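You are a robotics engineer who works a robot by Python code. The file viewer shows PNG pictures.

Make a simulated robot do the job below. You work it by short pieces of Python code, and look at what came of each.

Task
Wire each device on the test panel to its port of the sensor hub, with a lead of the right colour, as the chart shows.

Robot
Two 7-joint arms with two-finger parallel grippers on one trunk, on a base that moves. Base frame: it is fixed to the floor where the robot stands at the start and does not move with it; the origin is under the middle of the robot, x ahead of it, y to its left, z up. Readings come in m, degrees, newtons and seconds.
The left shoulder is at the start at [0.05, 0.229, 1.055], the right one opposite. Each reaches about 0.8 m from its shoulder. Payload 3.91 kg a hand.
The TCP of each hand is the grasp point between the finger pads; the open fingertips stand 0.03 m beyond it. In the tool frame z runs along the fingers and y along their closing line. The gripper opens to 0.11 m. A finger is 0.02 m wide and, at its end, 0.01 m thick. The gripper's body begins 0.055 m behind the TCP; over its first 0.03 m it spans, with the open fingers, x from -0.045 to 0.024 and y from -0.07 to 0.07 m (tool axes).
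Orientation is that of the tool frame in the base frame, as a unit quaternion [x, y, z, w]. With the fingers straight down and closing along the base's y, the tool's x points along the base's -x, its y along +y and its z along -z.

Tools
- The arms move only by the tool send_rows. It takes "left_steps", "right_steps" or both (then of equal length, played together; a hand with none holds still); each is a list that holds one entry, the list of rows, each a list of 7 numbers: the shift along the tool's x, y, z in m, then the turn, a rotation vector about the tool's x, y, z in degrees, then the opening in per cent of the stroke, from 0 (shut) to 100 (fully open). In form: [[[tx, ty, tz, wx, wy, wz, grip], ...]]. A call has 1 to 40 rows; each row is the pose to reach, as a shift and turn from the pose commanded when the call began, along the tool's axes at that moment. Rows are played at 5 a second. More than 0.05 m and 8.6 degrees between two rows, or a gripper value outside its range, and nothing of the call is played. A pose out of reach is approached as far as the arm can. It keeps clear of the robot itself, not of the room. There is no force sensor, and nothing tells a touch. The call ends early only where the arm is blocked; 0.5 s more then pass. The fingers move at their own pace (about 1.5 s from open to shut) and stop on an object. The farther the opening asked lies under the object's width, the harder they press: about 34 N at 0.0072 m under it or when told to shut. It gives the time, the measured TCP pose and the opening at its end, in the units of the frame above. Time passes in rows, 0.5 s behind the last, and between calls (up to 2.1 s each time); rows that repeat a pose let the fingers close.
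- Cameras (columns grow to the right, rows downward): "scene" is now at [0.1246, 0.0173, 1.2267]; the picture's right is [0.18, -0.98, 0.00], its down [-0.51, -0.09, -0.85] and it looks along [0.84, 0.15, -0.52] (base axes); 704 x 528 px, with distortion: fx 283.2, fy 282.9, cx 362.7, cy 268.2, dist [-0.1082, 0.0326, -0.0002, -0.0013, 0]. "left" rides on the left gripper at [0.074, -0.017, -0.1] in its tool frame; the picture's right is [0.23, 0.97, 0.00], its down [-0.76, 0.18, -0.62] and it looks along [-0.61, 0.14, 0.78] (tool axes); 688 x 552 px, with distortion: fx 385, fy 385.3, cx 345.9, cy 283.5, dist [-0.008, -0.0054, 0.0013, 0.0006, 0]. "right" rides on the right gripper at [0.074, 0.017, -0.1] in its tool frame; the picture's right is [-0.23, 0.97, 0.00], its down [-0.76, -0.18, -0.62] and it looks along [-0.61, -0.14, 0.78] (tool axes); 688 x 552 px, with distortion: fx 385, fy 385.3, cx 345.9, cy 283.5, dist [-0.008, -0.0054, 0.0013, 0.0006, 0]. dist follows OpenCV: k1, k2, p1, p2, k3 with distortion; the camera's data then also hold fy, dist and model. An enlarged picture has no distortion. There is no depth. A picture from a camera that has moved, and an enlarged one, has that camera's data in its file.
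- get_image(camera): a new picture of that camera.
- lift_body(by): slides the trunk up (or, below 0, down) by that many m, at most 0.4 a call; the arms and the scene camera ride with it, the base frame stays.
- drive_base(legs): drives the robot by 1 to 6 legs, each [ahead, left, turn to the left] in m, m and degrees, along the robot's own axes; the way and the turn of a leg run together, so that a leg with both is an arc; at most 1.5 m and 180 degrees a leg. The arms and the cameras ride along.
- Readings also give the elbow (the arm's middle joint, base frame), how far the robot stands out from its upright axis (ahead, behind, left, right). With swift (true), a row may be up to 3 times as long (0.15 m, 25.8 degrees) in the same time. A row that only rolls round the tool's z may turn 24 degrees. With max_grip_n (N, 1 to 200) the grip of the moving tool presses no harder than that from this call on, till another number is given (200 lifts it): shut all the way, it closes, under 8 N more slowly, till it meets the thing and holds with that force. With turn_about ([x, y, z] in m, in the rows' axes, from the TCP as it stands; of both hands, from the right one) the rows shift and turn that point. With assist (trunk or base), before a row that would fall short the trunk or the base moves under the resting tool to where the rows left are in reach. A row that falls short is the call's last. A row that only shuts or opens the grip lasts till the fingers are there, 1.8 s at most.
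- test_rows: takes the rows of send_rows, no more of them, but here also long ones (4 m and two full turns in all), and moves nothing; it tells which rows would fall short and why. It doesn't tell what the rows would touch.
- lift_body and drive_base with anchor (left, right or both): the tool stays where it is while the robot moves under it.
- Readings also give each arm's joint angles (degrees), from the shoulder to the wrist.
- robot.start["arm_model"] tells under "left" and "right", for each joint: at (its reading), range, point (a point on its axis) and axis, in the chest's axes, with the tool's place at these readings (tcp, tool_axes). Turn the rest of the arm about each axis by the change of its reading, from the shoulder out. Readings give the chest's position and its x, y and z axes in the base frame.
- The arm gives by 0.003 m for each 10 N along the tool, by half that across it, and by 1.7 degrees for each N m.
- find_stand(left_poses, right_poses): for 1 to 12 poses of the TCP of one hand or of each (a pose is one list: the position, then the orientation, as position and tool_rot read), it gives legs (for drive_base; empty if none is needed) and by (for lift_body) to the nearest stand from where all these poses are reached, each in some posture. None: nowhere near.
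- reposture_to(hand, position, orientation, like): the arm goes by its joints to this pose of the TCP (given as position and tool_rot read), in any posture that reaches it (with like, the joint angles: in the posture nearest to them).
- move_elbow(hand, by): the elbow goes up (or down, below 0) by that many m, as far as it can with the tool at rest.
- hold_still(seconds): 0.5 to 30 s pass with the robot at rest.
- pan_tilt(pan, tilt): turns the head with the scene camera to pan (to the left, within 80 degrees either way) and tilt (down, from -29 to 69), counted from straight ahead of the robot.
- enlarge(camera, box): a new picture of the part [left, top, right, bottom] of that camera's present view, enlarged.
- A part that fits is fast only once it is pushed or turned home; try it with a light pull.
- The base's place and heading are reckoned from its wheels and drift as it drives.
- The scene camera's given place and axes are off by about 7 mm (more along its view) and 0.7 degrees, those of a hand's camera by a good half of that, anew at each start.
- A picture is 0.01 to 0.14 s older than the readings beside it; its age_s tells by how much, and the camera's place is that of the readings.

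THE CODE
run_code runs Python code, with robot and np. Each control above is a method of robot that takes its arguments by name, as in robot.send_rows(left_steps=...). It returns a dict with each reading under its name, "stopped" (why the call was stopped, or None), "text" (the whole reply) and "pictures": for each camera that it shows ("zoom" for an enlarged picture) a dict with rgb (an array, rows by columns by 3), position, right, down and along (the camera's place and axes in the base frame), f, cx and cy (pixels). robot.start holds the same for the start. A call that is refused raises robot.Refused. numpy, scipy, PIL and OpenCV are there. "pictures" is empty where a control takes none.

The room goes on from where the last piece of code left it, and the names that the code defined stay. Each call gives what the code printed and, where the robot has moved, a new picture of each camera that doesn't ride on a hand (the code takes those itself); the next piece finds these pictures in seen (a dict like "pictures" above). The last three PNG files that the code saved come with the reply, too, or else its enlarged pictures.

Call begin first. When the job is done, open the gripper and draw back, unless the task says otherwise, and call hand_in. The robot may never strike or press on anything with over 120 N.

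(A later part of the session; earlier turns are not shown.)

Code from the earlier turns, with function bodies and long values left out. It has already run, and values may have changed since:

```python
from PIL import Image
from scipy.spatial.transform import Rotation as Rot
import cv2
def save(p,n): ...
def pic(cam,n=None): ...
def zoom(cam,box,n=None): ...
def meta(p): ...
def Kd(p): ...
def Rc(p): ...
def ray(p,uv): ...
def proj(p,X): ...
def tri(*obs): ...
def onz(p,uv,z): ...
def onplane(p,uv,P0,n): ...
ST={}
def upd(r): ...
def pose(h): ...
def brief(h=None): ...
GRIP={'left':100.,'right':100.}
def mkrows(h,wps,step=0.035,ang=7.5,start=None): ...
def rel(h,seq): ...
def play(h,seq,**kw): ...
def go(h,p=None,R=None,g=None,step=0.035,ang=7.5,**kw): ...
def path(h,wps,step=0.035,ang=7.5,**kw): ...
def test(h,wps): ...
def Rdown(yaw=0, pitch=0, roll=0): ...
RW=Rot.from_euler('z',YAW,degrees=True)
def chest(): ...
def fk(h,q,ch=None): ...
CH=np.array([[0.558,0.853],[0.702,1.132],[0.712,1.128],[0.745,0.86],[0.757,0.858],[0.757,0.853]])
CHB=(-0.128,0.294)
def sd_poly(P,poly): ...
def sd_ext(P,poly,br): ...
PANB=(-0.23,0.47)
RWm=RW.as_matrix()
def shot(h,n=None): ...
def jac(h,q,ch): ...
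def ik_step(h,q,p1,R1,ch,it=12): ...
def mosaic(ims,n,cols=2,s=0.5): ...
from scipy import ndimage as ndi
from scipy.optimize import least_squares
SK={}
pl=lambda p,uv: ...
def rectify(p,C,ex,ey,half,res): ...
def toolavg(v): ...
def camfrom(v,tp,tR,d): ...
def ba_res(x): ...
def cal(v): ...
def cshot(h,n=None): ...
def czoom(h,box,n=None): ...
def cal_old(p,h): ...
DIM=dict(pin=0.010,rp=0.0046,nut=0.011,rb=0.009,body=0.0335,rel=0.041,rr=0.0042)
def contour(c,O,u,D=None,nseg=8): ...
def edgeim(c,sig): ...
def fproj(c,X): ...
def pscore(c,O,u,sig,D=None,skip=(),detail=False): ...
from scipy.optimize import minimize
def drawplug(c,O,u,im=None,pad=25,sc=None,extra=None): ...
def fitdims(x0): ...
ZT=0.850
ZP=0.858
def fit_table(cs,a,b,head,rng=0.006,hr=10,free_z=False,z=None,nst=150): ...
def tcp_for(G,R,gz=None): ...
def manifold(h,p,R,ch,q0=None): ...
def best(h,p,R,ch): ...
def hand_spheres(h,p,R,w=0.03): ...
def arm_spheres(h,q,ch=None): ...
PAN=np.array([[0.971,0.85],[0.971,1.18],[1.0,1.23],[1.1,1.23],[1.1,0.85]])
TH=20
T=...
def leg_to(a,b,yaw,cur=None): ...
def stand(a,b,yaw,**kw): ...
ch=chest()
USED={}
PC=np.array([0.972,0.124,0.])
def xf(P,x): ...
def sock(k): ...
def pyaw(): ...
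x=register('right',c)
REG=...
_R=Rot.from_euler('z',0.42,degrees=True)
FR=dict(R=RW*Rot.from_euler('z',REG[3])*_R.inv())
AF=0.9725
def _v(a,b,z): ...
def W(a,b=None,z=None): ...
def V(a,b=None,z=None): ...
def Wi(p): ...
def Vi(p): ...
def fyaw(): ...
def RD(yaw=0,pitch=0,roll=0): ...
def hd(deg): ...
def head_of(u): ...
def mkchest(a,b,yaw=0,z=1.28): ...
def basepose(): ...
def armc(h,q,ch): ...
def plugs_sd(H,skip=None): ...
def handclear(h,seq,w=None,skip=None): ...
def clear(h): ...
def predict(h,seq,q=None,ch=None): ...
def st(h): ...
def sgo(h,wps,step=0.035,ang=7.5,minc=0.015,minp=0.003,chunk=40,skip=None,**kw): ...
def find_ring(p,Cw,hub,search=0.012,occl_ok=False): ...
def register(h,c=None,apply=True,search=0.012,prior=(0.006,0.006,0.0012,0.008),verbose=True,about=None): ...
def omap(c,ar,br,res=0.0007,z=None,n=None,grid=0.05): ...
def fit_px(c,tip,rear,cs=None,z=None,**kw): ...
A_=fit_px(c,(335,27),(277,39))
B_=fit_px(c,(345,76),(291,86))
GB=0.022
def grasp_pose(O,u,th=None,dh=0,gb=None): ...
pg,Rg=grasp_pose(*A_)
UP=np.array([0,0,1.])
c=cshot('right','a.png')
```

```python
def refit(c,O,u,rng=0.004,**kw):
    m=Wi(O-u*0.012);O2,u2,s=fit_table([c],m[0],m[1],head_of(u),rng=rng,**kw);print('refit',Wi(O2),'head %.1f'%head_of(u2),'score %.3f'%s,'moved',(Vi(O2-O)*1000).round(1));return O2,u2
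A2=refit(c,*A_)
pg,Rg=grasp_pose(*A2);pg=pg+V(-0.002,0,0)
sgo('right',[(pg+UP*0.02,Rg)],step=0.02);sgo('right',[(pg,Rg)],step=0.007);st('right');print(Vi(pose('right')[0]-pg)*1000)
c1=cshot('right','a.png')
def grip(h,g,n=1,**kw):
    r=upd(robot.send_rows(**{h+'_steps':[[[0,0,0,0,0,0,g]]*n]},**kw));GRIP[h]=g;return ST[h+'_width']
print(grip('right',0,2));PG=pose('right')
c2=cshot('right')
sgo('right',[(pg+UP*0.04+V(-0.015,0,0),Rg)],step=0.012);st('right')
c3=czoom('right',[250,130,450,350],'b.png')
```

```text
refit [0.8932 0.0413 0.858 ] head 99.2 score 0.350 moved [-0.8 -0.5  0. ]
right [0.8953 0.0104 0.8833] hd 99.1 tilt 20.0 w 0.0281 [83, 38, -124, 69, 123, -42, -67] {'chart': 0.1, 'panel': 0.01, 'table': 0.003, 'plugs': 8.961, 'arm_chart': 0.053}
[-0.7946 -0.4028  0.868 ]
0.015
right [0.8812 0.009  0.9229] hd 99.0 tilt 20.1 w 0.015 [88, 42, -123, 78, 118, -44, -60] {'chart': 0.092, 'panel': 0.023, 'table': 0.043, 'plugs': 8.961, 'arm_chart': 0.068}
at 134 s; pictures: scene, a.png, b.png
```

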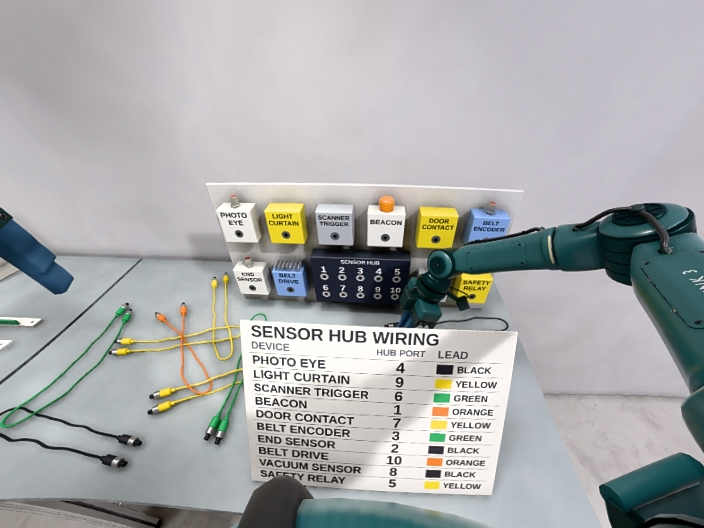

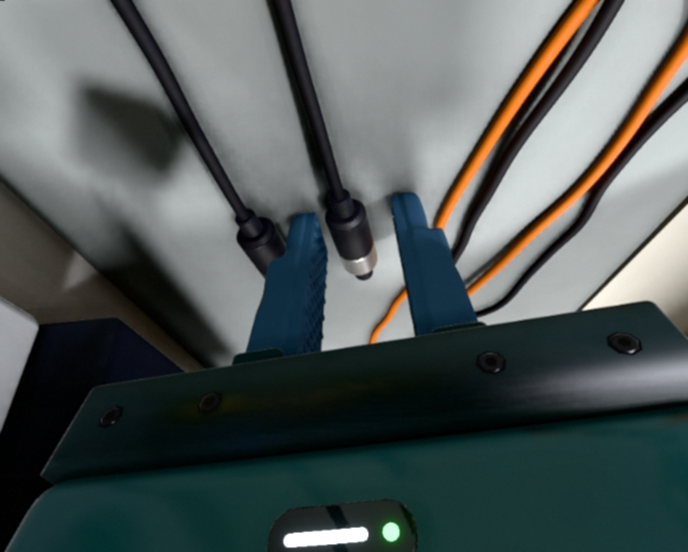

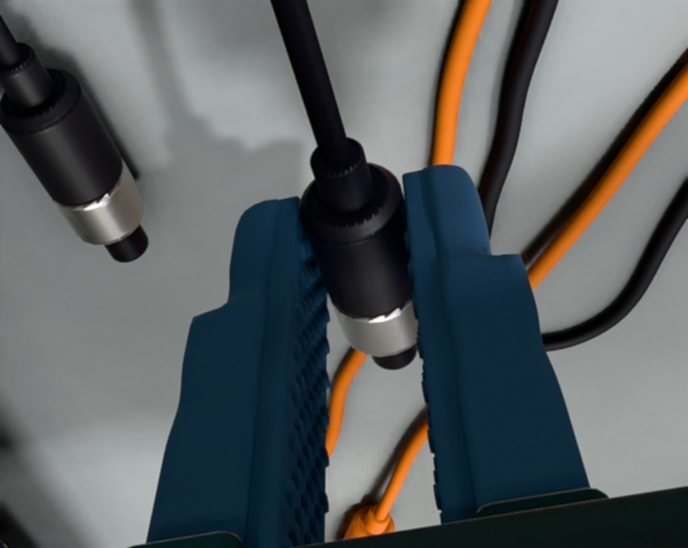

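```python
def intool(P,O,u): return P[1].inv().apply(O-P[0]),P[1].inv().apply(u)
Ot0,ut0=intool(PG,*A2);print('expected in tool',Ot0*1000,ut0)
Rn=RD(0,TH)
ok=sgo('right',[(W(0.87,0.03,1.0),RD(90,TH)),(W(0.89,0.08,1.03),RD(45,15)),(W(0.90,0.124,1.01),Rn)]);st('right')
ok=sgo('left',[(W(0.70,0.42,1.25),RD(-45,15)),(W(0.84,0.36,1.12),RD(-75,25)),(W(0.85,0.31,1.03),RD(-75,35))]);st('left')
cl=cshot('left','a.png');cr=czoom('right',[270,150,430,310],'b.png')
```

```text
expected in tool [-19.8268  -2.808   34.1461] [-0.9397  0.0006  0.3421]
right [0.9002 0.1259 1.0099] hd 0.1 tilt 20.0 w 0.0151 [99, 21, -122, 83, 81, -59, 86] {'chart': 0.046, 'panel': 0.05, 'table': 0.13, 'plugs': 8.961, 'arm_chart': 0.097}
left [0.8508 0.3103 1.0328] hd -75.4 tilt 34.8 w 0.1097 [73, 22, -75, 59, 103, -71, -64] {'chart': 0.052, 'panel': 0.048, 'table': 0.154, 'plugs': 8.961, 'arm_chart': 0.117}
at 143 s; pictures: scene, a.png, b.png
```

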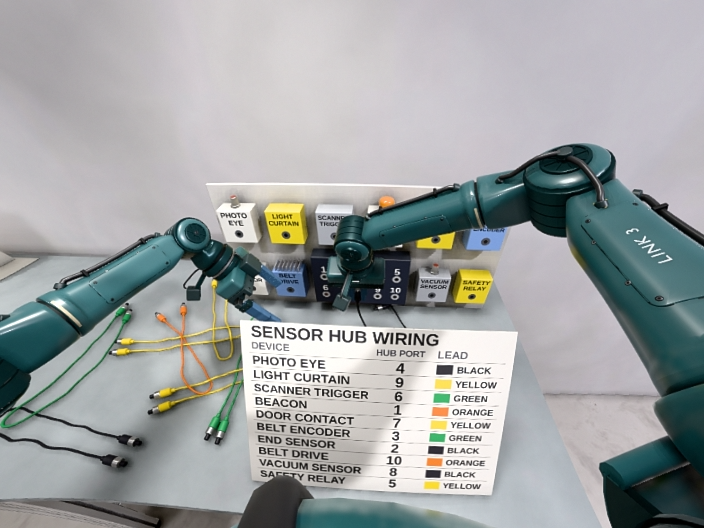

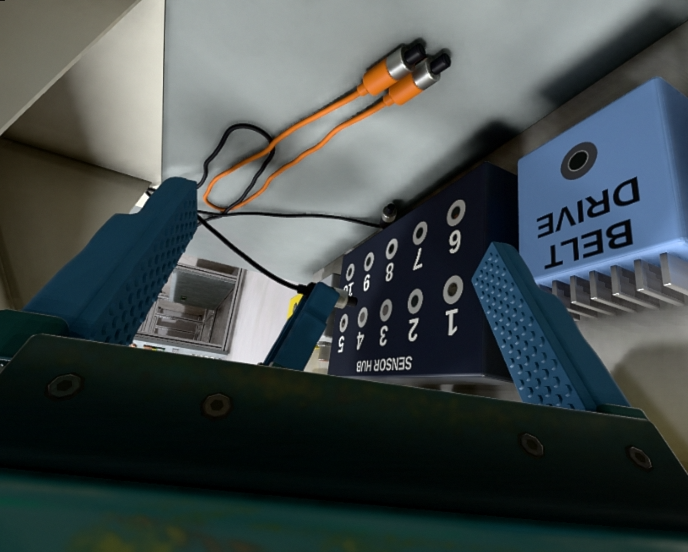

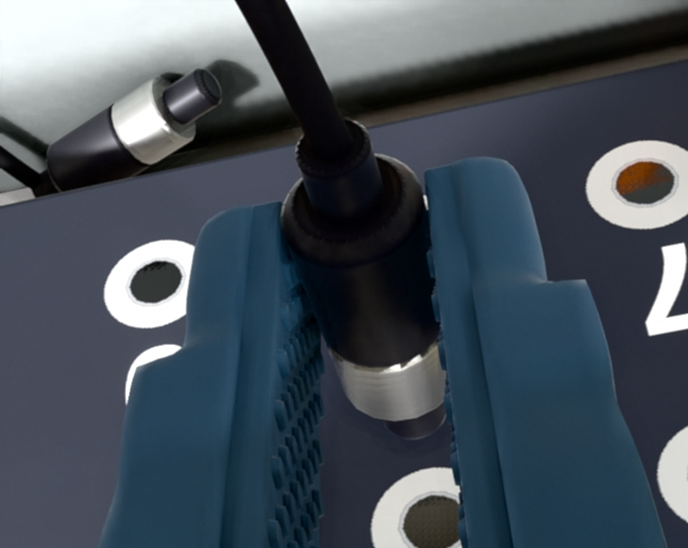

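```python
zl=czoom('left',[270,240,390,336],'a.png')
zl2=czoom('left',[320,160,440,256],'b.png')
P=(zl['tp'],zl['tR']);Pr=(cr['tp'],cr['tR'])
O=Pr[0]+Pr[1].apply(Ot0*[1,0,1]);u=Pr[1].apply(ut0)
mosaic([drawplug(zl,O,u),drawplug(cr,O,u)],'c.png',2,1)
```

```text
at 144 s; pictures: a.png, b.png, c.png
```

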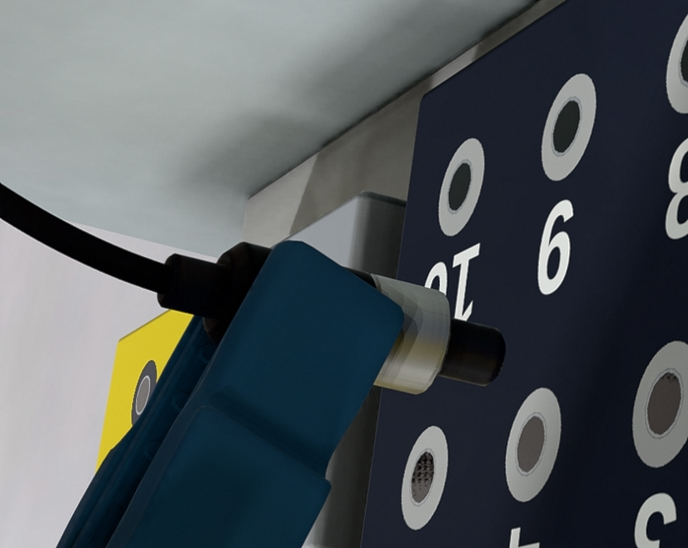

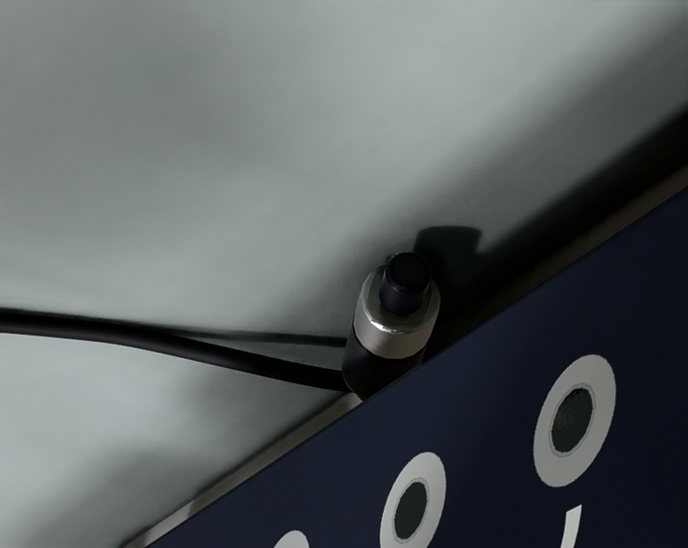

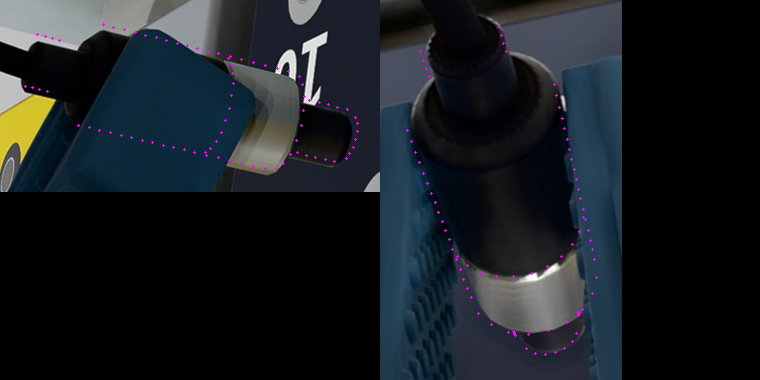

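```python
sgo('left',[(W(0.85,0.31,1.10),RD(-80,15))]);st('left')
cl2=cshot('left','a.png')
cr2=cshot('right','b.png')
```

```text
left [0.8491 0.3102 1.0986] hd -79.5 tilt 15.2 w 0.1097 [86, 16, -83, 59, 96, -84, -56] {'chart': 0.06, 'panel': 0.047, 'table': 0.218, 'plugs': 8.961, 'arm_chart': 0.138}
at 145 s; pictures: scene, a.png, b.png
```

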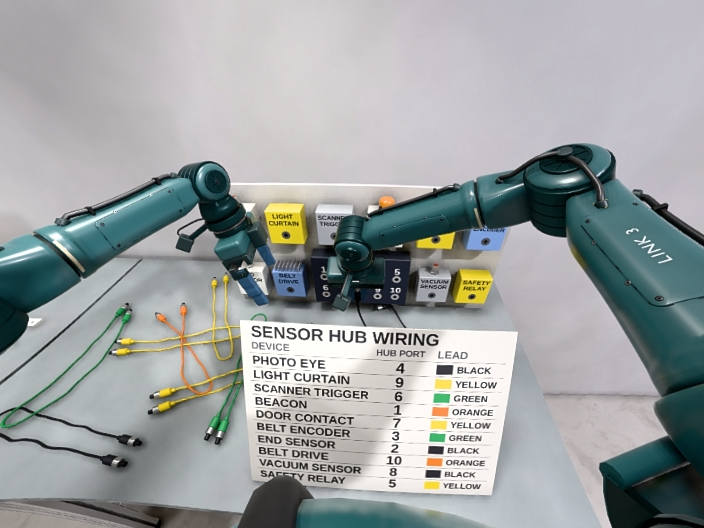

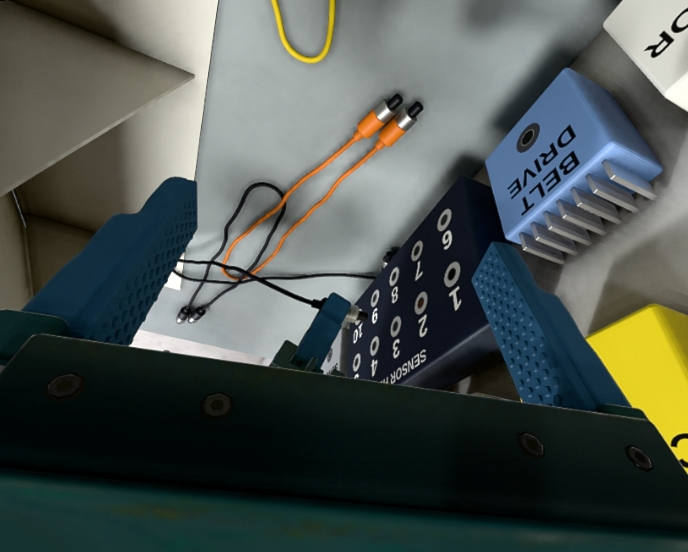

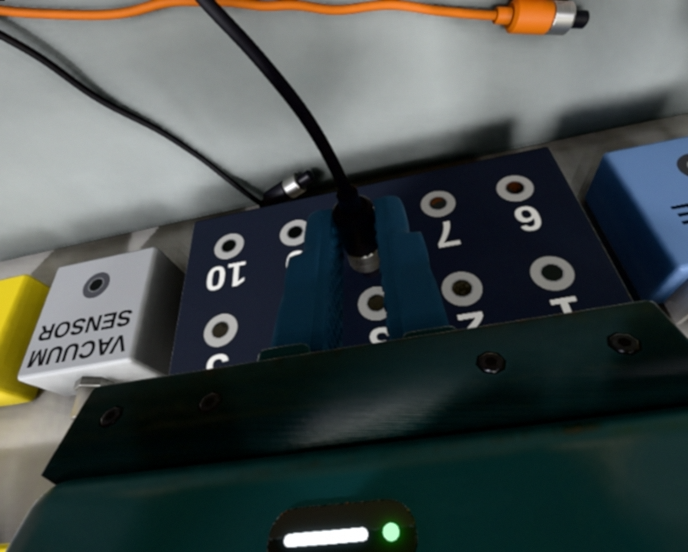

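```python
DIM.update(cyl=0.034)
def contour(c,O,u,D=None,nseg=8):
    D=DIM if D is None else D
    cp=c['position'];pts=[];tan=[];tag=[]
    v=cp-O;vp=v-u*(v@u);d=np.linalg.norm(vp);e1=vp/d;e2=np.array([u[1]*e1[2]-u[2]*e1[1],u[2]*e1[0]-u[0]*e1[2],u[0]*e1[1]-u[1]*e1[0]]);ax=v@u
    def side(s0,s1,r,n,t):
        al=np.arccos(min(r/d,1));s=np.linspace(s0,s1,n)[:,None]
        for sg in(-1,1):
            pts.append(O+u*s+r*(np.cos(al)*e1+sg*np.sin(al)*e2));tan.append(np.tile(u,(n,1)));tag.extend([t]*n)
    def arc(s,r,n,t,back=False,lim=1.25,gap=0):
        a=np.linspace(-lim,lim,n);a=(a[np.abs(a)>=gap]+(np.pi if back else 0))[:,None]
        pts.append(O+u*s+r*(np.cos(a)*e1+np.sin(a)*e2));tan.append(-np.sin(a)*e1+np.cos(a)*e2);tag.extend([t]*len(a))
    side(-D['body']+0.003,-D['nut']-0.001,D['rb'],12,'body');side(-D['nut']+0.001,-0.001,D['rb'],6,'nut')
    hid=max(0,-(ax/d))*np.sqrt(D['rb']**2-D['rp']**2)
    side(min(hid+0.001,D['pin']-0.002),D['pin']-0.0012,D['rp'],5,'pin')
    arc(-D['nut'],D['rb'],11,'nb');arc(0,D['rb'],9,'face')
    arc(D['pin']-0.0003,D['rp']-0.0003,7,'tip',back=ax>D['pin'],lim=1.0)
    side(-D['rel']+0.001,-D['body']-0.003,D['rr'],4,'rel')
    if ax<-0.06:
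        arc(-D['cyl'],D['rb'],15,'rear',back=True,lim=1.5,gap=0.75);arc(-D['rel']+0.0005,D['rr'],11,'relr',back=True,lim=1.5,gap=0.7)
    P,T_,tag=np.vstack(pts),np.vstack(tan),np.array(tag)
    if 'fing' in c:
        (tp,tM,w)=c['fing'];Pt=(P-tp)@tM;ct=(cp-tp)@tM;S=Pt[:,None]+(ct-Pt)[:,None]*np.linspace(0.01,0.6,25)[None,:,None]
        m=~((np.abs(S[...,0])<0.0112)&(np.abs(S[...,1])>w/2-0.0006)&(np.abs(S[...,1])<w/2+0.014)&(S[...,2]<0.0305)).any(1)
        if 'mask' in c: m=c['mask']
        c['_m']=m;P,T_,tag=P[m],T_[m],tag[m]
    return P,T_,tag
def tool2w(c,x):
    """x: face x,y,z (m), pitch (deg, toward +z tool), yaw (deg)"""
    t=np.radians(x[3]);y=np.radians(x[4]);ut=np.array([-np.cos(t)*np.cos(y),np.sin(y),np.sin(t)*np.cos(y)])
    return c['tp']+c['tR'].apply(x[:3]),c['tR'].apply(ut)
def fit_hand(c,x0,sd=(0.003,0.0007,0.003,3,1.0),sdh=0.001,others=(),lam=0.004):
    x0=np.array(x0,float);sc=np.array([1e-3,1e-3,1e-3,2,2]);t=np.radians(x0[3]);nrm=np.array([np.sin(t),0,np.cos(t)])
    cs=[c,*others]
    for k in cs:
        k['fing']=(c['tp'],c['tR'].as_matrix(),0.015);k.pop('mask',None);contour(k,*tool2w(c,x0));k['mask']=k['_m']
    def cost(y,mm):
        x=x0+y*sc;O,u=tool2w(c,x)
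        hgt=(x[:3]-x0[:3])@nrm-0.022*np.radians(x[3]-x0[3])
        return -np.mean([pscore(k,O,u,max(0.8,round(mm*1e-3*k['f']/np.linalg.norm(O-k['position']),1))) for k in cs])+lam*(np.sum(((x-x0)/sd)**2)+(hgt/sdh)**2)
    rs=np.random.RandomState(0);Y=rs.normal(0,1,(120,5))*[1.2,0.5,1.2,0.7,0.2];Y[0]=0
    Y=Y[np.argsort([cost(y,0.6) for y in Y])[:4]];out=[]
    for y in Y:
        for mm in(0.5,0.22): r=minimize(cost,y,args=(mm,),method='Nelder-Mead',options=dict(initial_simplex=np.vstack([y,y+np.eye(5)*mm]),xatol=0.02,fatol=1e-5));y=r.x
        out.append((r.fun,y))
    f,y=min(out,key=lambda t:t[0]);x=x0+y*sc
    print('in hand',(x[:3]*1000).round(2),'pitch %.1f yaw %.1f'%(x[3],x[4]),'score %.3f'%-f);return x
x0=np.r_[Ot0*[1,0,1],20,0]
xa=fit_hand(c3,x0);xb=fit_hand(cr,x0);ims=[drawplug(c3,*tool2w(c3,xa)),drawplug(cr,*tool2w(cr,xb))]
xc=fit_hand(cr,x0,others=[zl],sdh=0.01);ims+=[drawplug(cr,*tool2w(cr,xc)),drawplug(zl,*tool2w(cr,xc))]
mosaic(ims,'a.png',2,1)
```

```text
in hand [-21.81   0.1   36.77] pitch 21.0 yaw -0.3 score 0.344
in hand [-21.78   0.34  36.99] pitch 22.3 yaw 0.1 score 0.272
in hand [-19.03   0.71  32.89] pitch 20.4 yaw -0.2 score 0.259
at 145 s; pictures: a.png
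```

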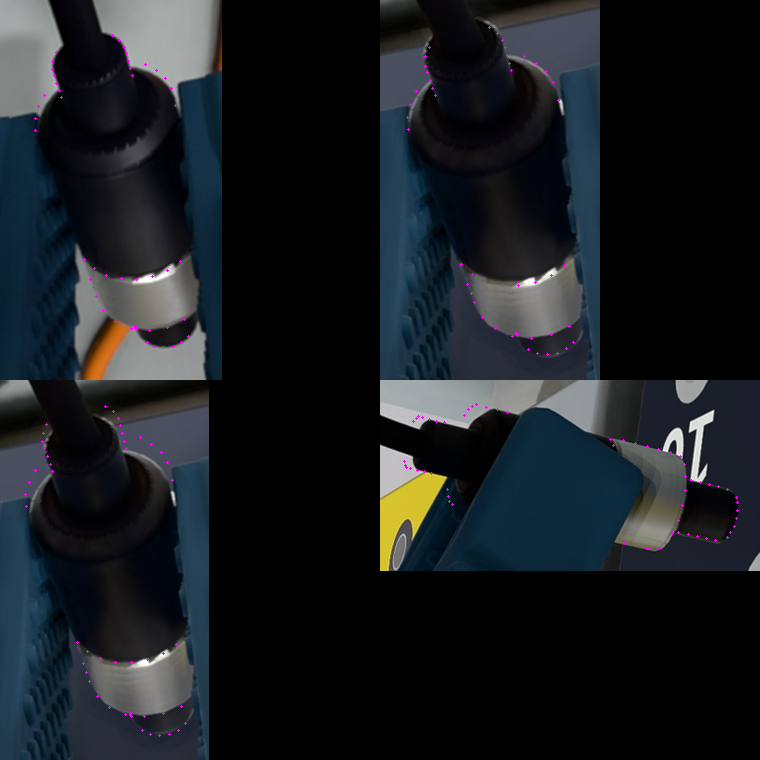

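```python
def shiftcam(c,dt,dR,pc):
    R=dR.as_matrix()@Rc(c);k={a:b for a,b in c.items() if not a.startswith('_') and a not in('mask','fing')}
    k.update(position=dR.apply(c['position']-pc)+pc+dt,right=R[:,0],down=R[:,1],along=R[:,2],tp=dR.apply(c['tp']-pc)+pc+dt,tR=dR*c['tR']);return k
def tiecam(c,search=0.004,verbose=True,st_=0.0012,sr=0.15):
    ob=[(k,find_ring(c,SK[k],k.isdigit(),search)) for k in SK if k not in USED];ob=[(k,o[0]) for k,o in ob if o]
    if not ob: print('tie: no rings');return np.zeros(3),Rot.identity(),c['tp']
    P=W(np.array([SK[k] for k,_ in ob]));U=np.array([u for _,u in ob]);pc=c['tp']
    f=least_squares(lambda x:np.r_[((fproj(shiftcam(c,x[:3],Rot.from_rotvec(x[3:]),pc),P)-U)/0.2).ravel(),x[:3]/st_,x[3:]/np.radians(sr)],np.zeros(6),loss='soft_l1',x_scale=0.001);x=f.x
    if verbose: print('tie',[k for k,_ in ob],(Vi(x[:3])*1000).round(2),np.degrees(Vi(x[3:])).round(2),'rms %.2f'%(0.2*np.sqrt(np.mean(f.fun[:-6]**2))))
    return x[:3],Rot.from_rotvec(x[3:]),pc
tl=tiecam(cl);tr=tiecam(cr2)
zl_=shiftcam(zl,*tl);cr_=shiftcam(cr,*tr)
DIM.update(cyl=0.0315,body=0.0335,rel=0.0405)
xc=fit_hand(cr_,x0,others=[zl_],sdh=0.01,lam=0.001)
c3['fing']=(c3['tp'],c3['tR'].as_matrix(),0.015)
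for key,rng_,tag in(('cyl',np.arange(0.029,0.035,0.00025),'rear'),('rel',np.arange(0.038,0.044,0.00025),'relr')):
    for cc,ref in((c3,c3),(cr_,cr_),(zl_,cr_)):
        cc.pop('mask',None);s=[pscore(cc,*tool2w(ref,xc),1.5,{**DIM,key:v},detail=True).get(tag,0) for v in rng_];print(key,rng_[int(np.argmax(s))],max(s))
mosaic([drawplug(cr_,*tool2w(cr_,xc)),drawplug(zl_,*tool2w(cr_,xc)),drawplug(c3,*tool2w(c3,xc))],'a.png',3,1)
```

```text
tie ['1', '2', '3', '4', '5', '6', '7', '8', '9', '10', 'DRIVE'] [ 0.73 -1.    0.  ] [-0.06 -0.04  0.17] rms 0.04
tie ['1', '2', '3', '5', '6', '7', '9', '10', 'VAC'] [-0.69 -0.16  1.34] [-0.08  0.01  0.01] rms 0.04
in hand [-20.22   0.75  34.27] pitch 20.2 yaw 0.6 score 0.326
cyl 0.03175 0.48
cyl 0.031000000000000003 0.34
cyl 0.031000000000000003 0.44
rel 0.0415 0.52
rel 0.04125 0.39
rel 0.041 0.57
at 145 s; pictures: a.png
```

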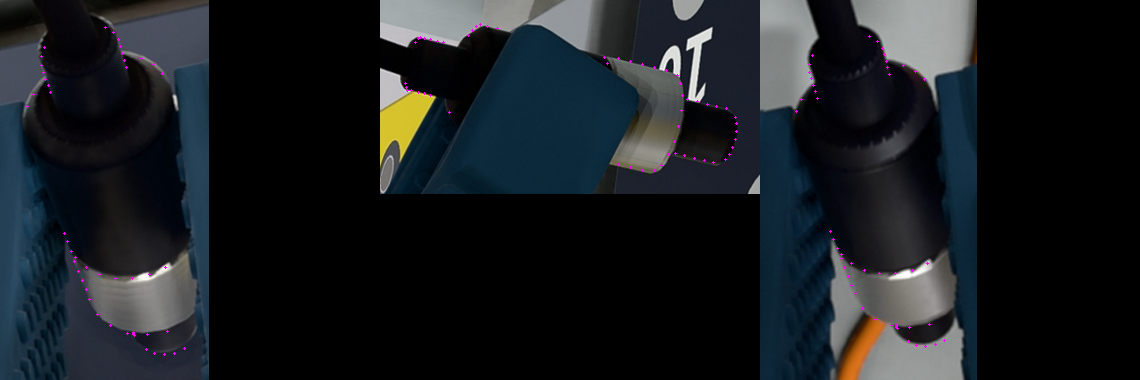

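```python
DIM.update(cyl=0.0313,rel=0.0412)
XH={'right':np.array([-0.0202,0.0004,0.0343,20.2,0.2])}
def nudge(h,d,dR=None,about=None,step=0.01,hold=0,**kw):
    """relative move in base axes from the commanded pose"""
    p,R=pose(h);d=np.array(d,float);rv=np.zeros(3) if dR is None else dR.as_rotvec()
    n=max(1,int(np.ceil(np.linalg.norm(d)/step)),int(np.ceil(np.degrees(np.linalg.norm(rv))/5)));rows=[]
    for i in range(1,n+1):
        s=i/n;dd=d*s
        if about is not None: dd=dd+Rot.from_rotvec(rv*s).apply(p-about)-(p-about)
        rows.append([*map(float,R.inv().apply(dd)),*map(float,np.degrees(R.inv().apply(rv*s))),float(GRIP[h])])
    r=upd(robot.send_rows(**{h+'_steps':[rows+[rows[-1]]*hold]},**kw))
    if r['stopped'] or 'short' in r['text']: print('!!',r['stopped'],[l for l in r['text'].split('\n') if 'short' in l]);return False
    return True
def ins_pose(h,k,gap):
    x=XH[h];R=RD(0,x[3])
    u=R.apply([-np.cos(np.radians(x[3])),np.sin(np.radians(x[4])),np.sin(np.radians(x[3]))]);R=Rot.from_euler('z',-head_of(u),degrees=True)*R
    return W(SK[k]-[gap,0,0])-R.apply(x[:3]),R
def where(h,k,verbose=False):
    c=cshot(h);c=shiftcam(c,*tiecam(c,verbose=verbose));O,u=tool2w(c,XH[h]);return c,Wi(O)-SK[k],Vi(u),O,u
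def align(h,k,gap=0.018,n=4,tol=0.00035):
    for i in range(n):
        c,e,uw,O,u=where(h,k,verbose=i==0);et=e+uw*DIM['pin']
        print('  face',(e*1000).round(2),'tip',(et*1000).round(2),'axis deg',np.degrees(uw[1:]).round(2))
        if np.abs(et[1:]).max()<tol and abs(e[0]+gap)<0.001 and np.abs(uw[1:]).max()<np.radians(0.6): return c,e
        if i==n-1: break
        dR=Rot.from_rotvec(np.cross(u,V(1,0,0))) if np.abs(uw[1:]).max()>np.radians(0.4) else None
        d=-(et-[DIM['pin']-gap,0,0]);nudge(h,V(d),dR,about=pose(h)[0]+(O+u*DIM['pin']-c['tp']))
    return c,e
sgo('left',[(W(0.85,0.33,1.08),RD(-75,25))])
p,R=ins_pose('right','8',0.035);print(predict('right',mkrows('right',[(p,R)])))
if sgo('right',[(p,R)],step=0.02):
    st('right');c,e=align('right','8',0.018);save(c,'a.png');st('right')
    cl=cshot('left');u_=proj(cl,W(SK['8']-[0.015,0,0]));czoom('left',[u_[0]-60,u_[1]-48,u_[0]+60,u_[1]+48],'b.png')
```

```text
(0.068, 0.0, [92, 18, -125, 76, 78, -54, 86])
right [0.9059 0.1241 0.9499] hd -0.4 tilt 20.4 w 0.015 [92, 18, -124, 76, 76, -55, 87] {'chart': 0.043, 'panel': 0.044, 'table': 0.07, 'plugs': 8.961, 'arm_chart': 0.066}
tie ['6', '7', '10', 'VAC'] [ 0.1  -1.06  0.7 ] [-0.02 -0.01  0.  ] rms 0.02
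  face [-35.35  -0.94  -0.05] tip [-23.75  -0.97  -0.01] axis deg [-0.18  0.17]
  face [-17.7    0.84   0.5 ] tip [-6.1   0.83  0.53] axis deg [-0.07  0.15]
  face [-18.04  -0.74   0.22] tip [-6.44 -0.77  0.26] axis deg [-0.15  0.18]
  face [-18.31   0.5   -0.9 ] tip [-6.71  0.49 -0.87] axis deg [-0.09  0.16]
right [0.9232 0.1259 0.9499] hd -0.3 tilt 20.4 w 0.015 [92, 17, -124, 72, 80, -54, 82] {'chart': 0.06, 'panel': 0.027, 'table': 0.07, 'plugs': 8.961, 'arm_chart': 0.072}
at 150 s; pictures: scene, a.png, b.png
```

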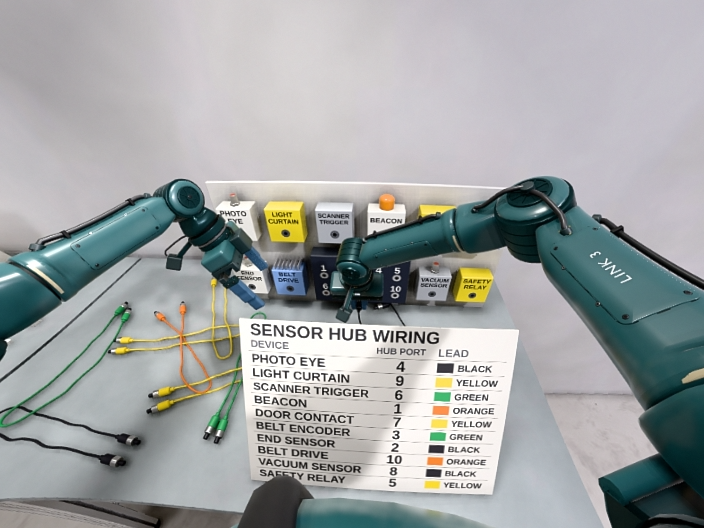

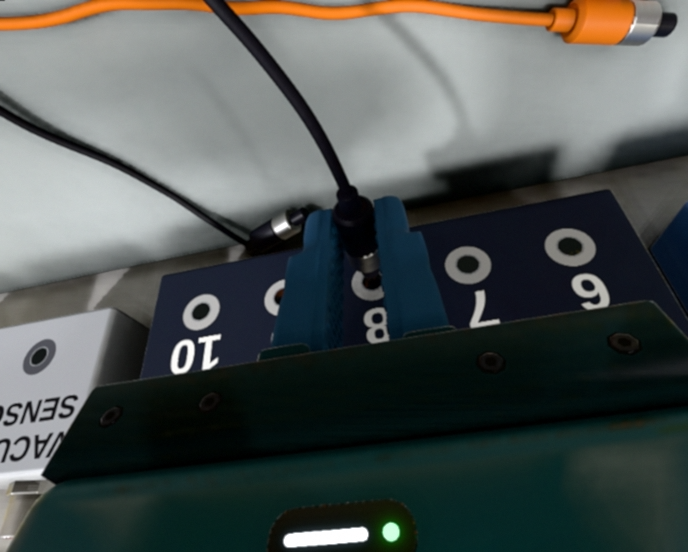

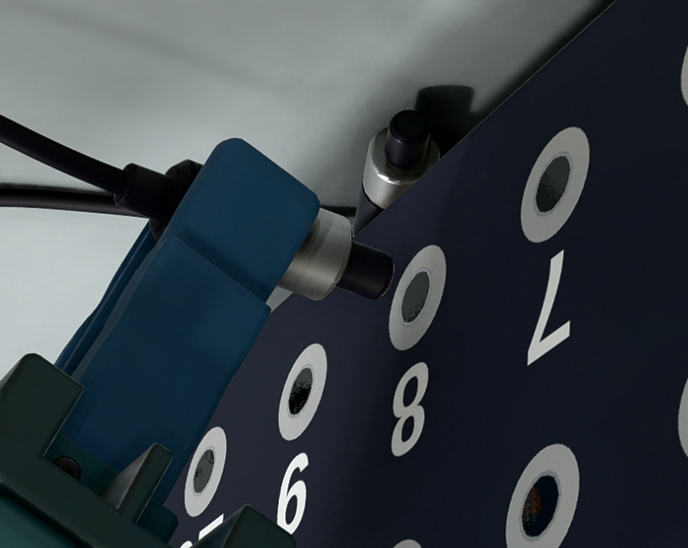

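```python
def show(h,k):
    c,e,uw,O,u=where(h,k);print('  face',(e*1000).round(2),'read',(Wi(pose(h)[0])*1000).round(1),'chest',(Wi(ST['chest position'])*1000).round(1),ST['t']);return c,e
show('right','8')
for i in range(2): upd(robot.hold_still(seconds=0.7));show('right','8')
for i in range(3): nudge('right',V(0,0,0));show('right','8')
for i in range(2): nudge('right',V(0,0,0.0005),hold=4);show('right','8')
```

```text
face [-18.31   0.5   -0.9 ] read [923.2 125.9 949.9] chest [ 315.8   70.2 1279.9] 149.9
  face [-18.15   0.51  -0.8 ] read [923.3 125.9 950. ] chest [ 315.8   70.2 1279.9] 150.6
  face [-18.08   0.41  -0.75] read [923.4 125.8 950. ] chest [ 315.8   70.2 1279.9] 151.3
  face [-18.07   0.4   -0.77] read [923.4 125.8 950. ] chest [ 315.8   70.2 1279.9] 151.6
  face [-18.08   0.42  -0.78] read [923.4 125.8 950. ] chest [ 315.8   70.2 1279.9] 151.9
  face [-18.1    0.43  -0.79] read [923.3 125.8 950. ] chest [ 315.8   70.2 1279.9] 152.2
  face [-18.05   0.43   0.18] read [923.7 124.1 949.5] chest [ 315.8   70.2 1279.9] 153.3
  face [-18.03   0.46   0.11] read [923.7 124.1 949.4] chest [ 315.8   70.2 1279.9] 154.4
at 154 s; pictures: scene
```

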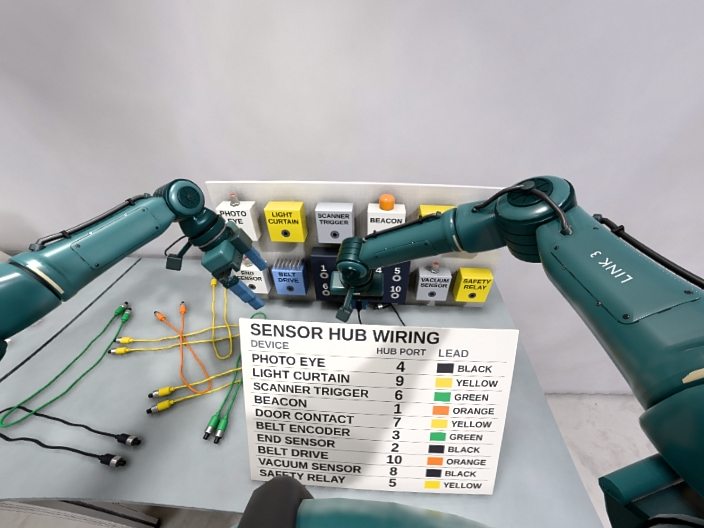

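```python
def push(h,k,ds):
    for d in ds:
        ok=nudge(h,V(d*1e-3,0,0),step=0.002);c,e,uw,O,u=where(h,k);print('  +%g face'%d,(e*1000).round(2),'axis',np.degrees(uw[1:]).round(2),'w',ST[h+'_width'])
        if not ok: break
    return c,e
c,e=push('right','8',[5,3,3])
cl=cshot('left');u_=proj(cl,W(SK['8']-[0.015,0,0]));czoom('left',[u_[0]-60,u_[1]-48,u_[0]+60,u_[1]+48],'b.png');
```

```text
+5 face [-13.28  -0.43   0.35] axis [-0.16  0.11] w 0.015
  +3 face [-10.51  -0.04   0.38] axis [-0.06  0.09] w 0.015
  +3 face [-8.76 -0.03  0.47] axis [-0.1  -0.13] w 0.015
at 157 s; pictures: scene, b.png
```

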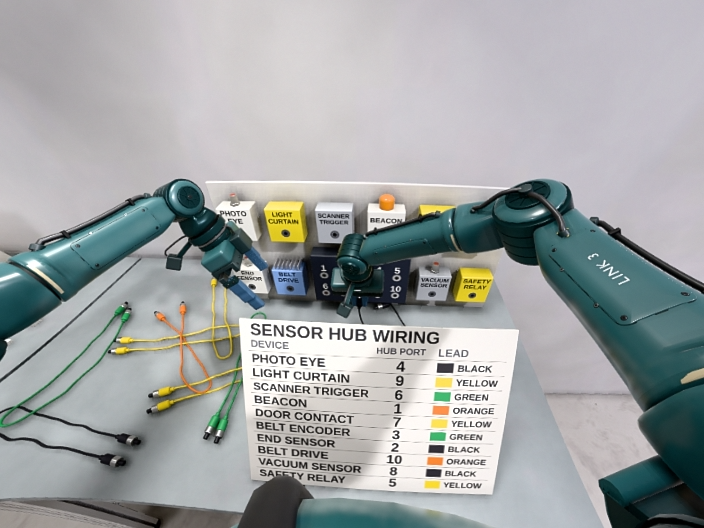

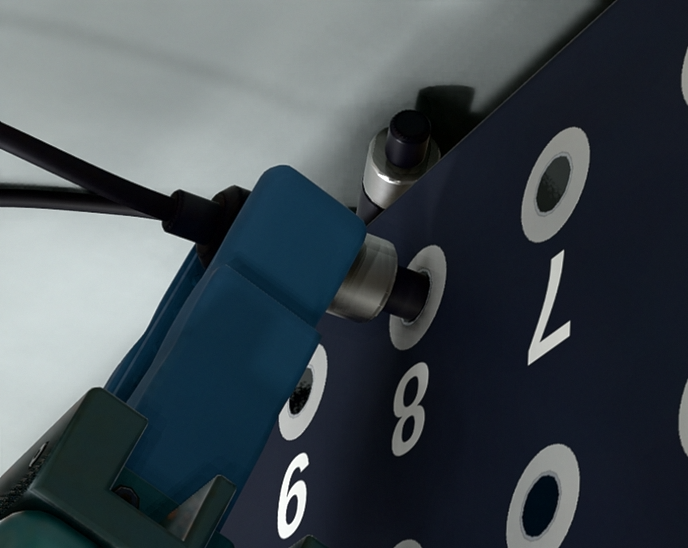

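```python
c,e=push('right','8',[2.5,2.5,2.5,2.5])
cl=cshot('left');u_=proj(cl,W(SK['8']-[0.015,0,0]));czoom('left',[u_[0]-60,u_[1]-48,u_[0]+60,u_[1]+48],'b.png');
```

```text
+2.5 face [-6.65  0.01  0.4 ] axis [-0.17 -0.07] w 0.015
  +2.5 face [-5.79  0.02  0.42] axis [-0.23 -0.33] w 0.015
  +2.5 face [-5.06  0.07  0.44] axis [-0.3  -0.45] w 0.015
  +2.5 face [-4.14  0.02  0.5 ] axis [-0.13 -0.75] w 0.015
at 159 s; pictures: scene, b.png
```

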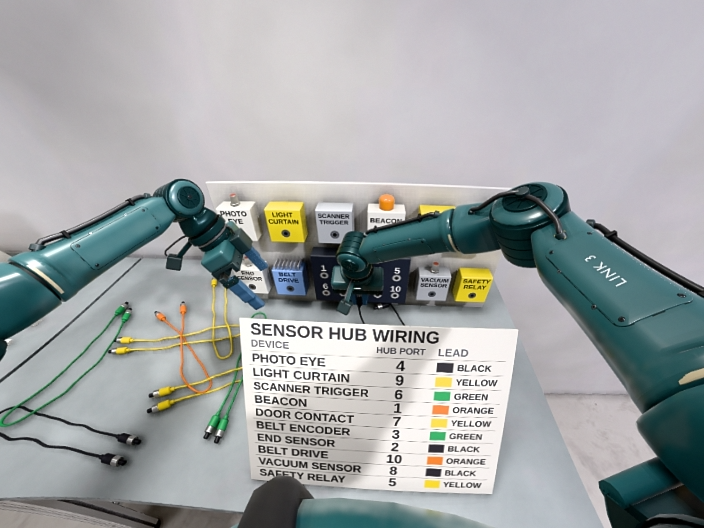

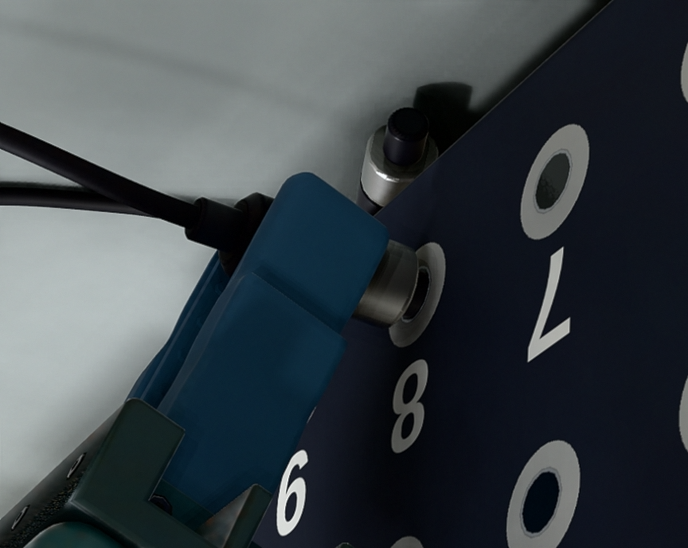

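```python
def side_measure(h,k,n=None):
    o='left' if h=='right' else 'right'
    cl=cshot(o);u_=proj(cl,W(SK[k]-[0.015,0,0]));z=shiftcam(czoom(o,[u_[0]-60,u_[1]-48,u_[0]+60,u_[1]+48]),*tiecam(cl,verbose=False));return z
def hand_zoom(h):
    c=cshot(h);t=tiecam(c,verbose=False);return shiftcam(czoom(h,[270,150,430,310] if h=='right' else [262,150,422,310]),*t)
z=side_measure('right','8');zr=hand_zoom('right')
x=fit_hand(zr,XH['right'],others=[z],sdh=0.01,lam=0.001);O,u=tool2w(zr,x);print((Wi(O)-SK['8'])*1000,np.degrees(Vi(u)))
mosaic([drawplug(zr,O,u),drawplug(z,O,u)],'a.png',2,1.3)
print(Wi(ST['chest position']),ST['chest axes'])
```

```text
in hand [-20.04   0.18  34.7 ] pitch 20.5 yaw -0.1 score 0.283
[-4.1536 -0.205   0.0674] [57.2849 -0.4631 -1.0137]
[0.3146 0.071  1.2803] [[0.8982, 0.4397, 0.0015], [-0.4397, 0.8982, -0.0003], [-0.0014, -0.0004, 1.0]]
at 159 s; pictures: a.png
```

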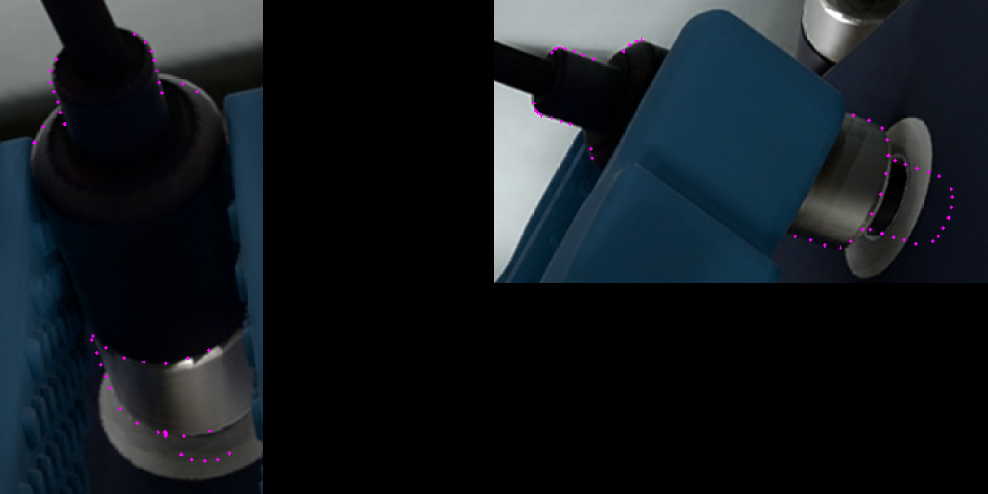

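```python
last=-4.14
for i in range(4):
    c,e=push('right','8',[2])
    if e[0]*1000>-0.6 or e[0]*1000-last<0.25: break
    last=e[0]*1000
z=side_measure('right','8');save(z,'a.png')
```

```text
+2 face [-0.17 -0.    0.45] axis [-0.12 -0.65] w 0.015
at 160 s; pictures: scene, a.png
```

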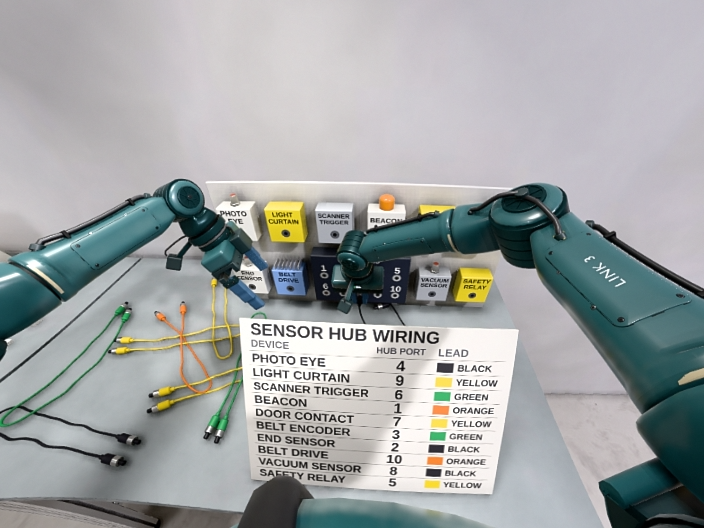

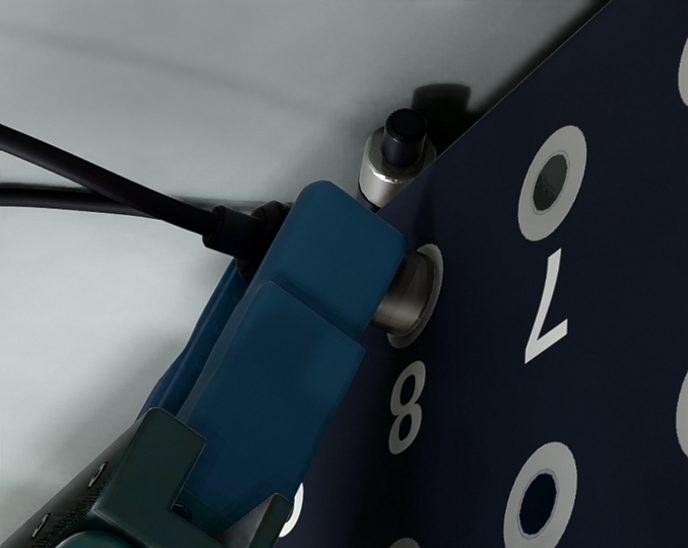

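```python
push('right','8',[1,-6,-2.0,2.0])
USED['8']='black'
print(grip('right',28))
p,R=pose('right')
sgo('right',[(p+V(-0.012,0,0.03),R),(p+V(-0.025,0,0.08),R)],step=0.015);st('right')
z=side_measure('right','8');save(z,'a.png')
sgo('right',[(W(0.89,0.03,1.05),RD(25,10),50)]);st('right')
c=cshot('right','b.png')
```

```text
+1 face [-0.17  0.    0.44] axis [-0.12 -0.57] w 0.015
  +-6 face [-0.14  0.01  0.38] axis [-0.16  0.02] w 0.015
  +-2 face [-0.17 -0.01  0.39] axis [-0.1   0.19] w 0.015
  +2 face [-0.17 -0.01  0.4 ] axis [-0.06  0.08] w 0.015
0.0309
right [0.9173 0.1242 1.0299] hd -0.3 tilt 20.3 w 0.0309 [101, 21, -121, 80, 84, -61, 81] {'chart': 0.065, 'panel': 0.033, 'table': 0.15, 'plugs': 0.069, 'arm_chart': 0.117}
right [0.8892 0.0309 1.0519] hd 25.1 tilt 9.9 w 0.0546 [105, 40, -119, 92, 94, -63, 43] {'chart': 0.059, 'panel': 0.041, 'table': 0.171, 'plugs': 0.115, 'arm_chart': 0.134}
at 165 s; pictures: scene, a.png, b.png
```

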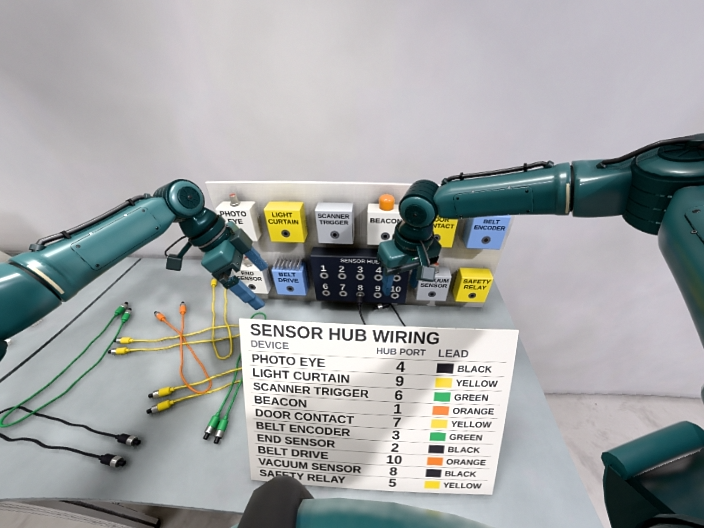

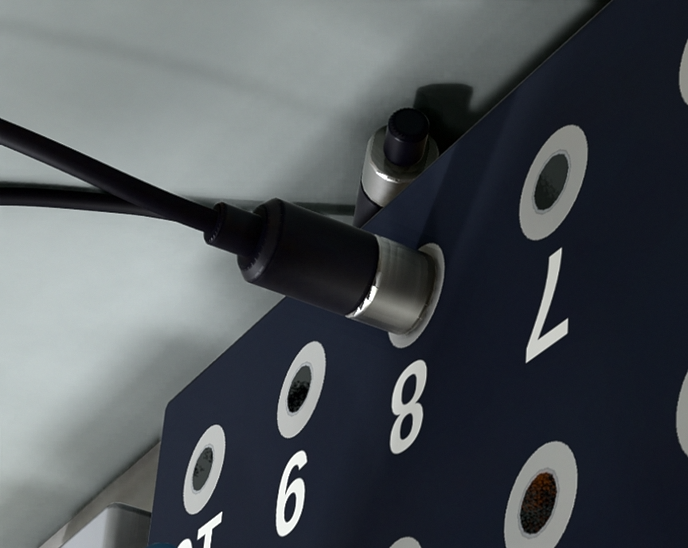

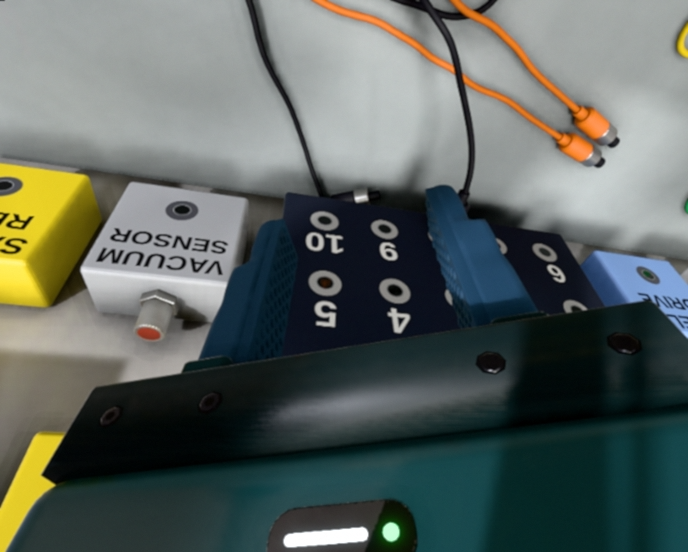

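```python
sgo('left',[(W(0.85,0.36,1.15),RD(-60,15)),(W(0.70,0.45,1.25),RD(0,10))])
sgo('right',[(W(0.86,-0.02,1.08),RD(25,-5))]);st('right')
c2=cshot('right')
a=omap(c,(0.72,1.04),(-0.2,0.3),z=0.852);b=omap(c2,(0.66,1.04),(-0.25,0.3),z=0.852)
Image.fromarray(a).save('a.png');Image.fromarray(b).save('b.png')
```

```text
right [ 0.8607 -0.021   1.0782] hd 25.3 tilt 4.9 w 0.0546 [108, 44, -119, 91, 106, -78, 34] {'chart': 0.08, 'panel': 0.052, 'table': 0.198, 'plugs': 0.177, 'arm_chart': 0.153}
at 169 s; pictures: scene, a.png, b.png
```

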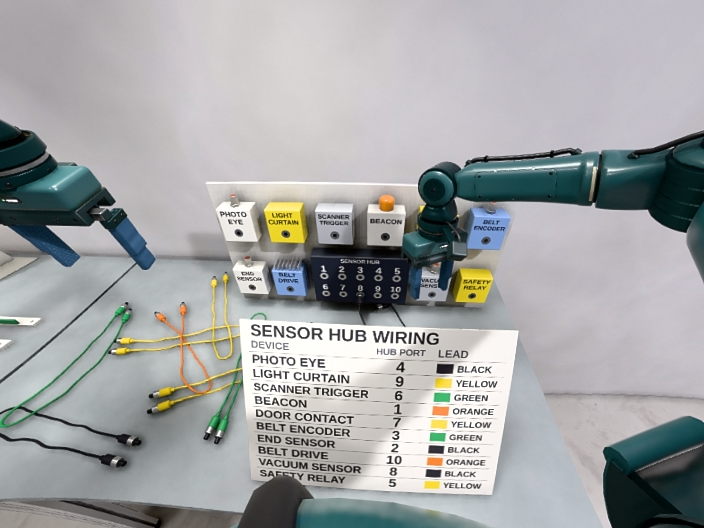

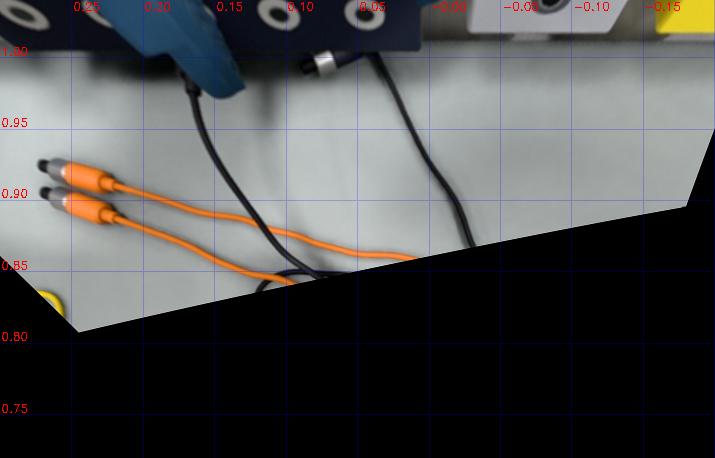

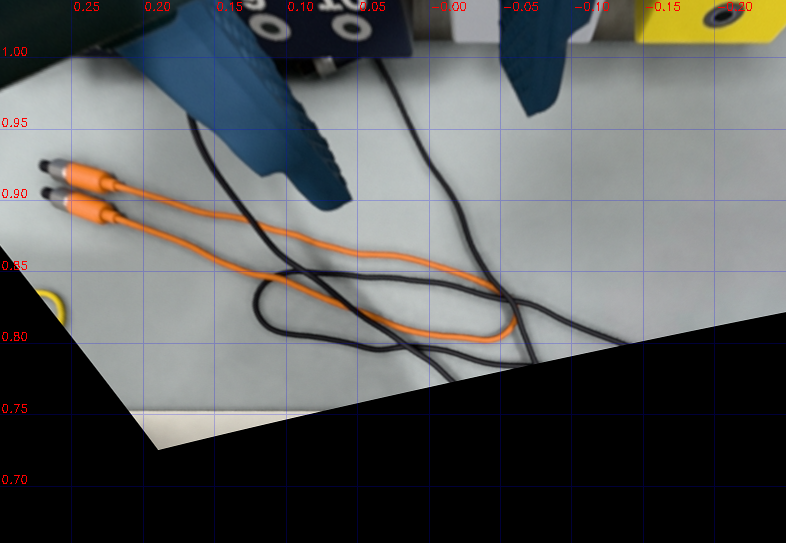

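```python
def cable_pose(a,b,head,tilt=5,z=None):
    R=RD(head,tilt);return tcp_for(W(a,b,(ZT+0.001+0.01*np.sin(np.radians(abs(tilt)))) if z is None else z),R,0.03),R
pg,Rg=cable_pose(0.915,-0.009,27)
print(handclear('right',[(pg,Rg,20)]))
ok=sgo('right',[(pg+UP*0.1,Rg,20),(pg+UP*0.025,Rg)]) and sgo('right',[(pg,Rg)],step=0.008)
st('right');c=cshot('right','a.png')
print(grip('right',0,2))
ok=sgo('right',[cable_pose(0.90,-0.02,30,z=0.862),cable_pose(0.865,-0.06,45,z=0.865),cable_pose(0.825,-0.13,62,z=0.865)],step=0.015);st('right')
c=cshot('right','b.png')
```

```text
{'chart': 0.07, 'panel': 0.012, 'table': 0.001, 'plugs': 0.075}
right [ 0.911  -0.0096  0.8826] hd 26.7 tilt 5.0 w 0.0225 [85, 35, -122, 72, 94, -51, 29] {'chart': 0.069, 'panel': 0.014, 'table': 0.002, 'plugs': 0.074, 'arm_chart': 0.05}
0.0034
right [ 0.8228 -0.1328  0.8962] hd 62.1 tilt 5.2 w 0.0034 [89, 64, -124, 100, 83, -51, -6] {'chart': 0.026, 'panel': 0.09, 'table': 0.016, 'plugs': 0.234, 'arm_chart': 0.053}
at 176 s; pictures: scene, a.png, b.png
```

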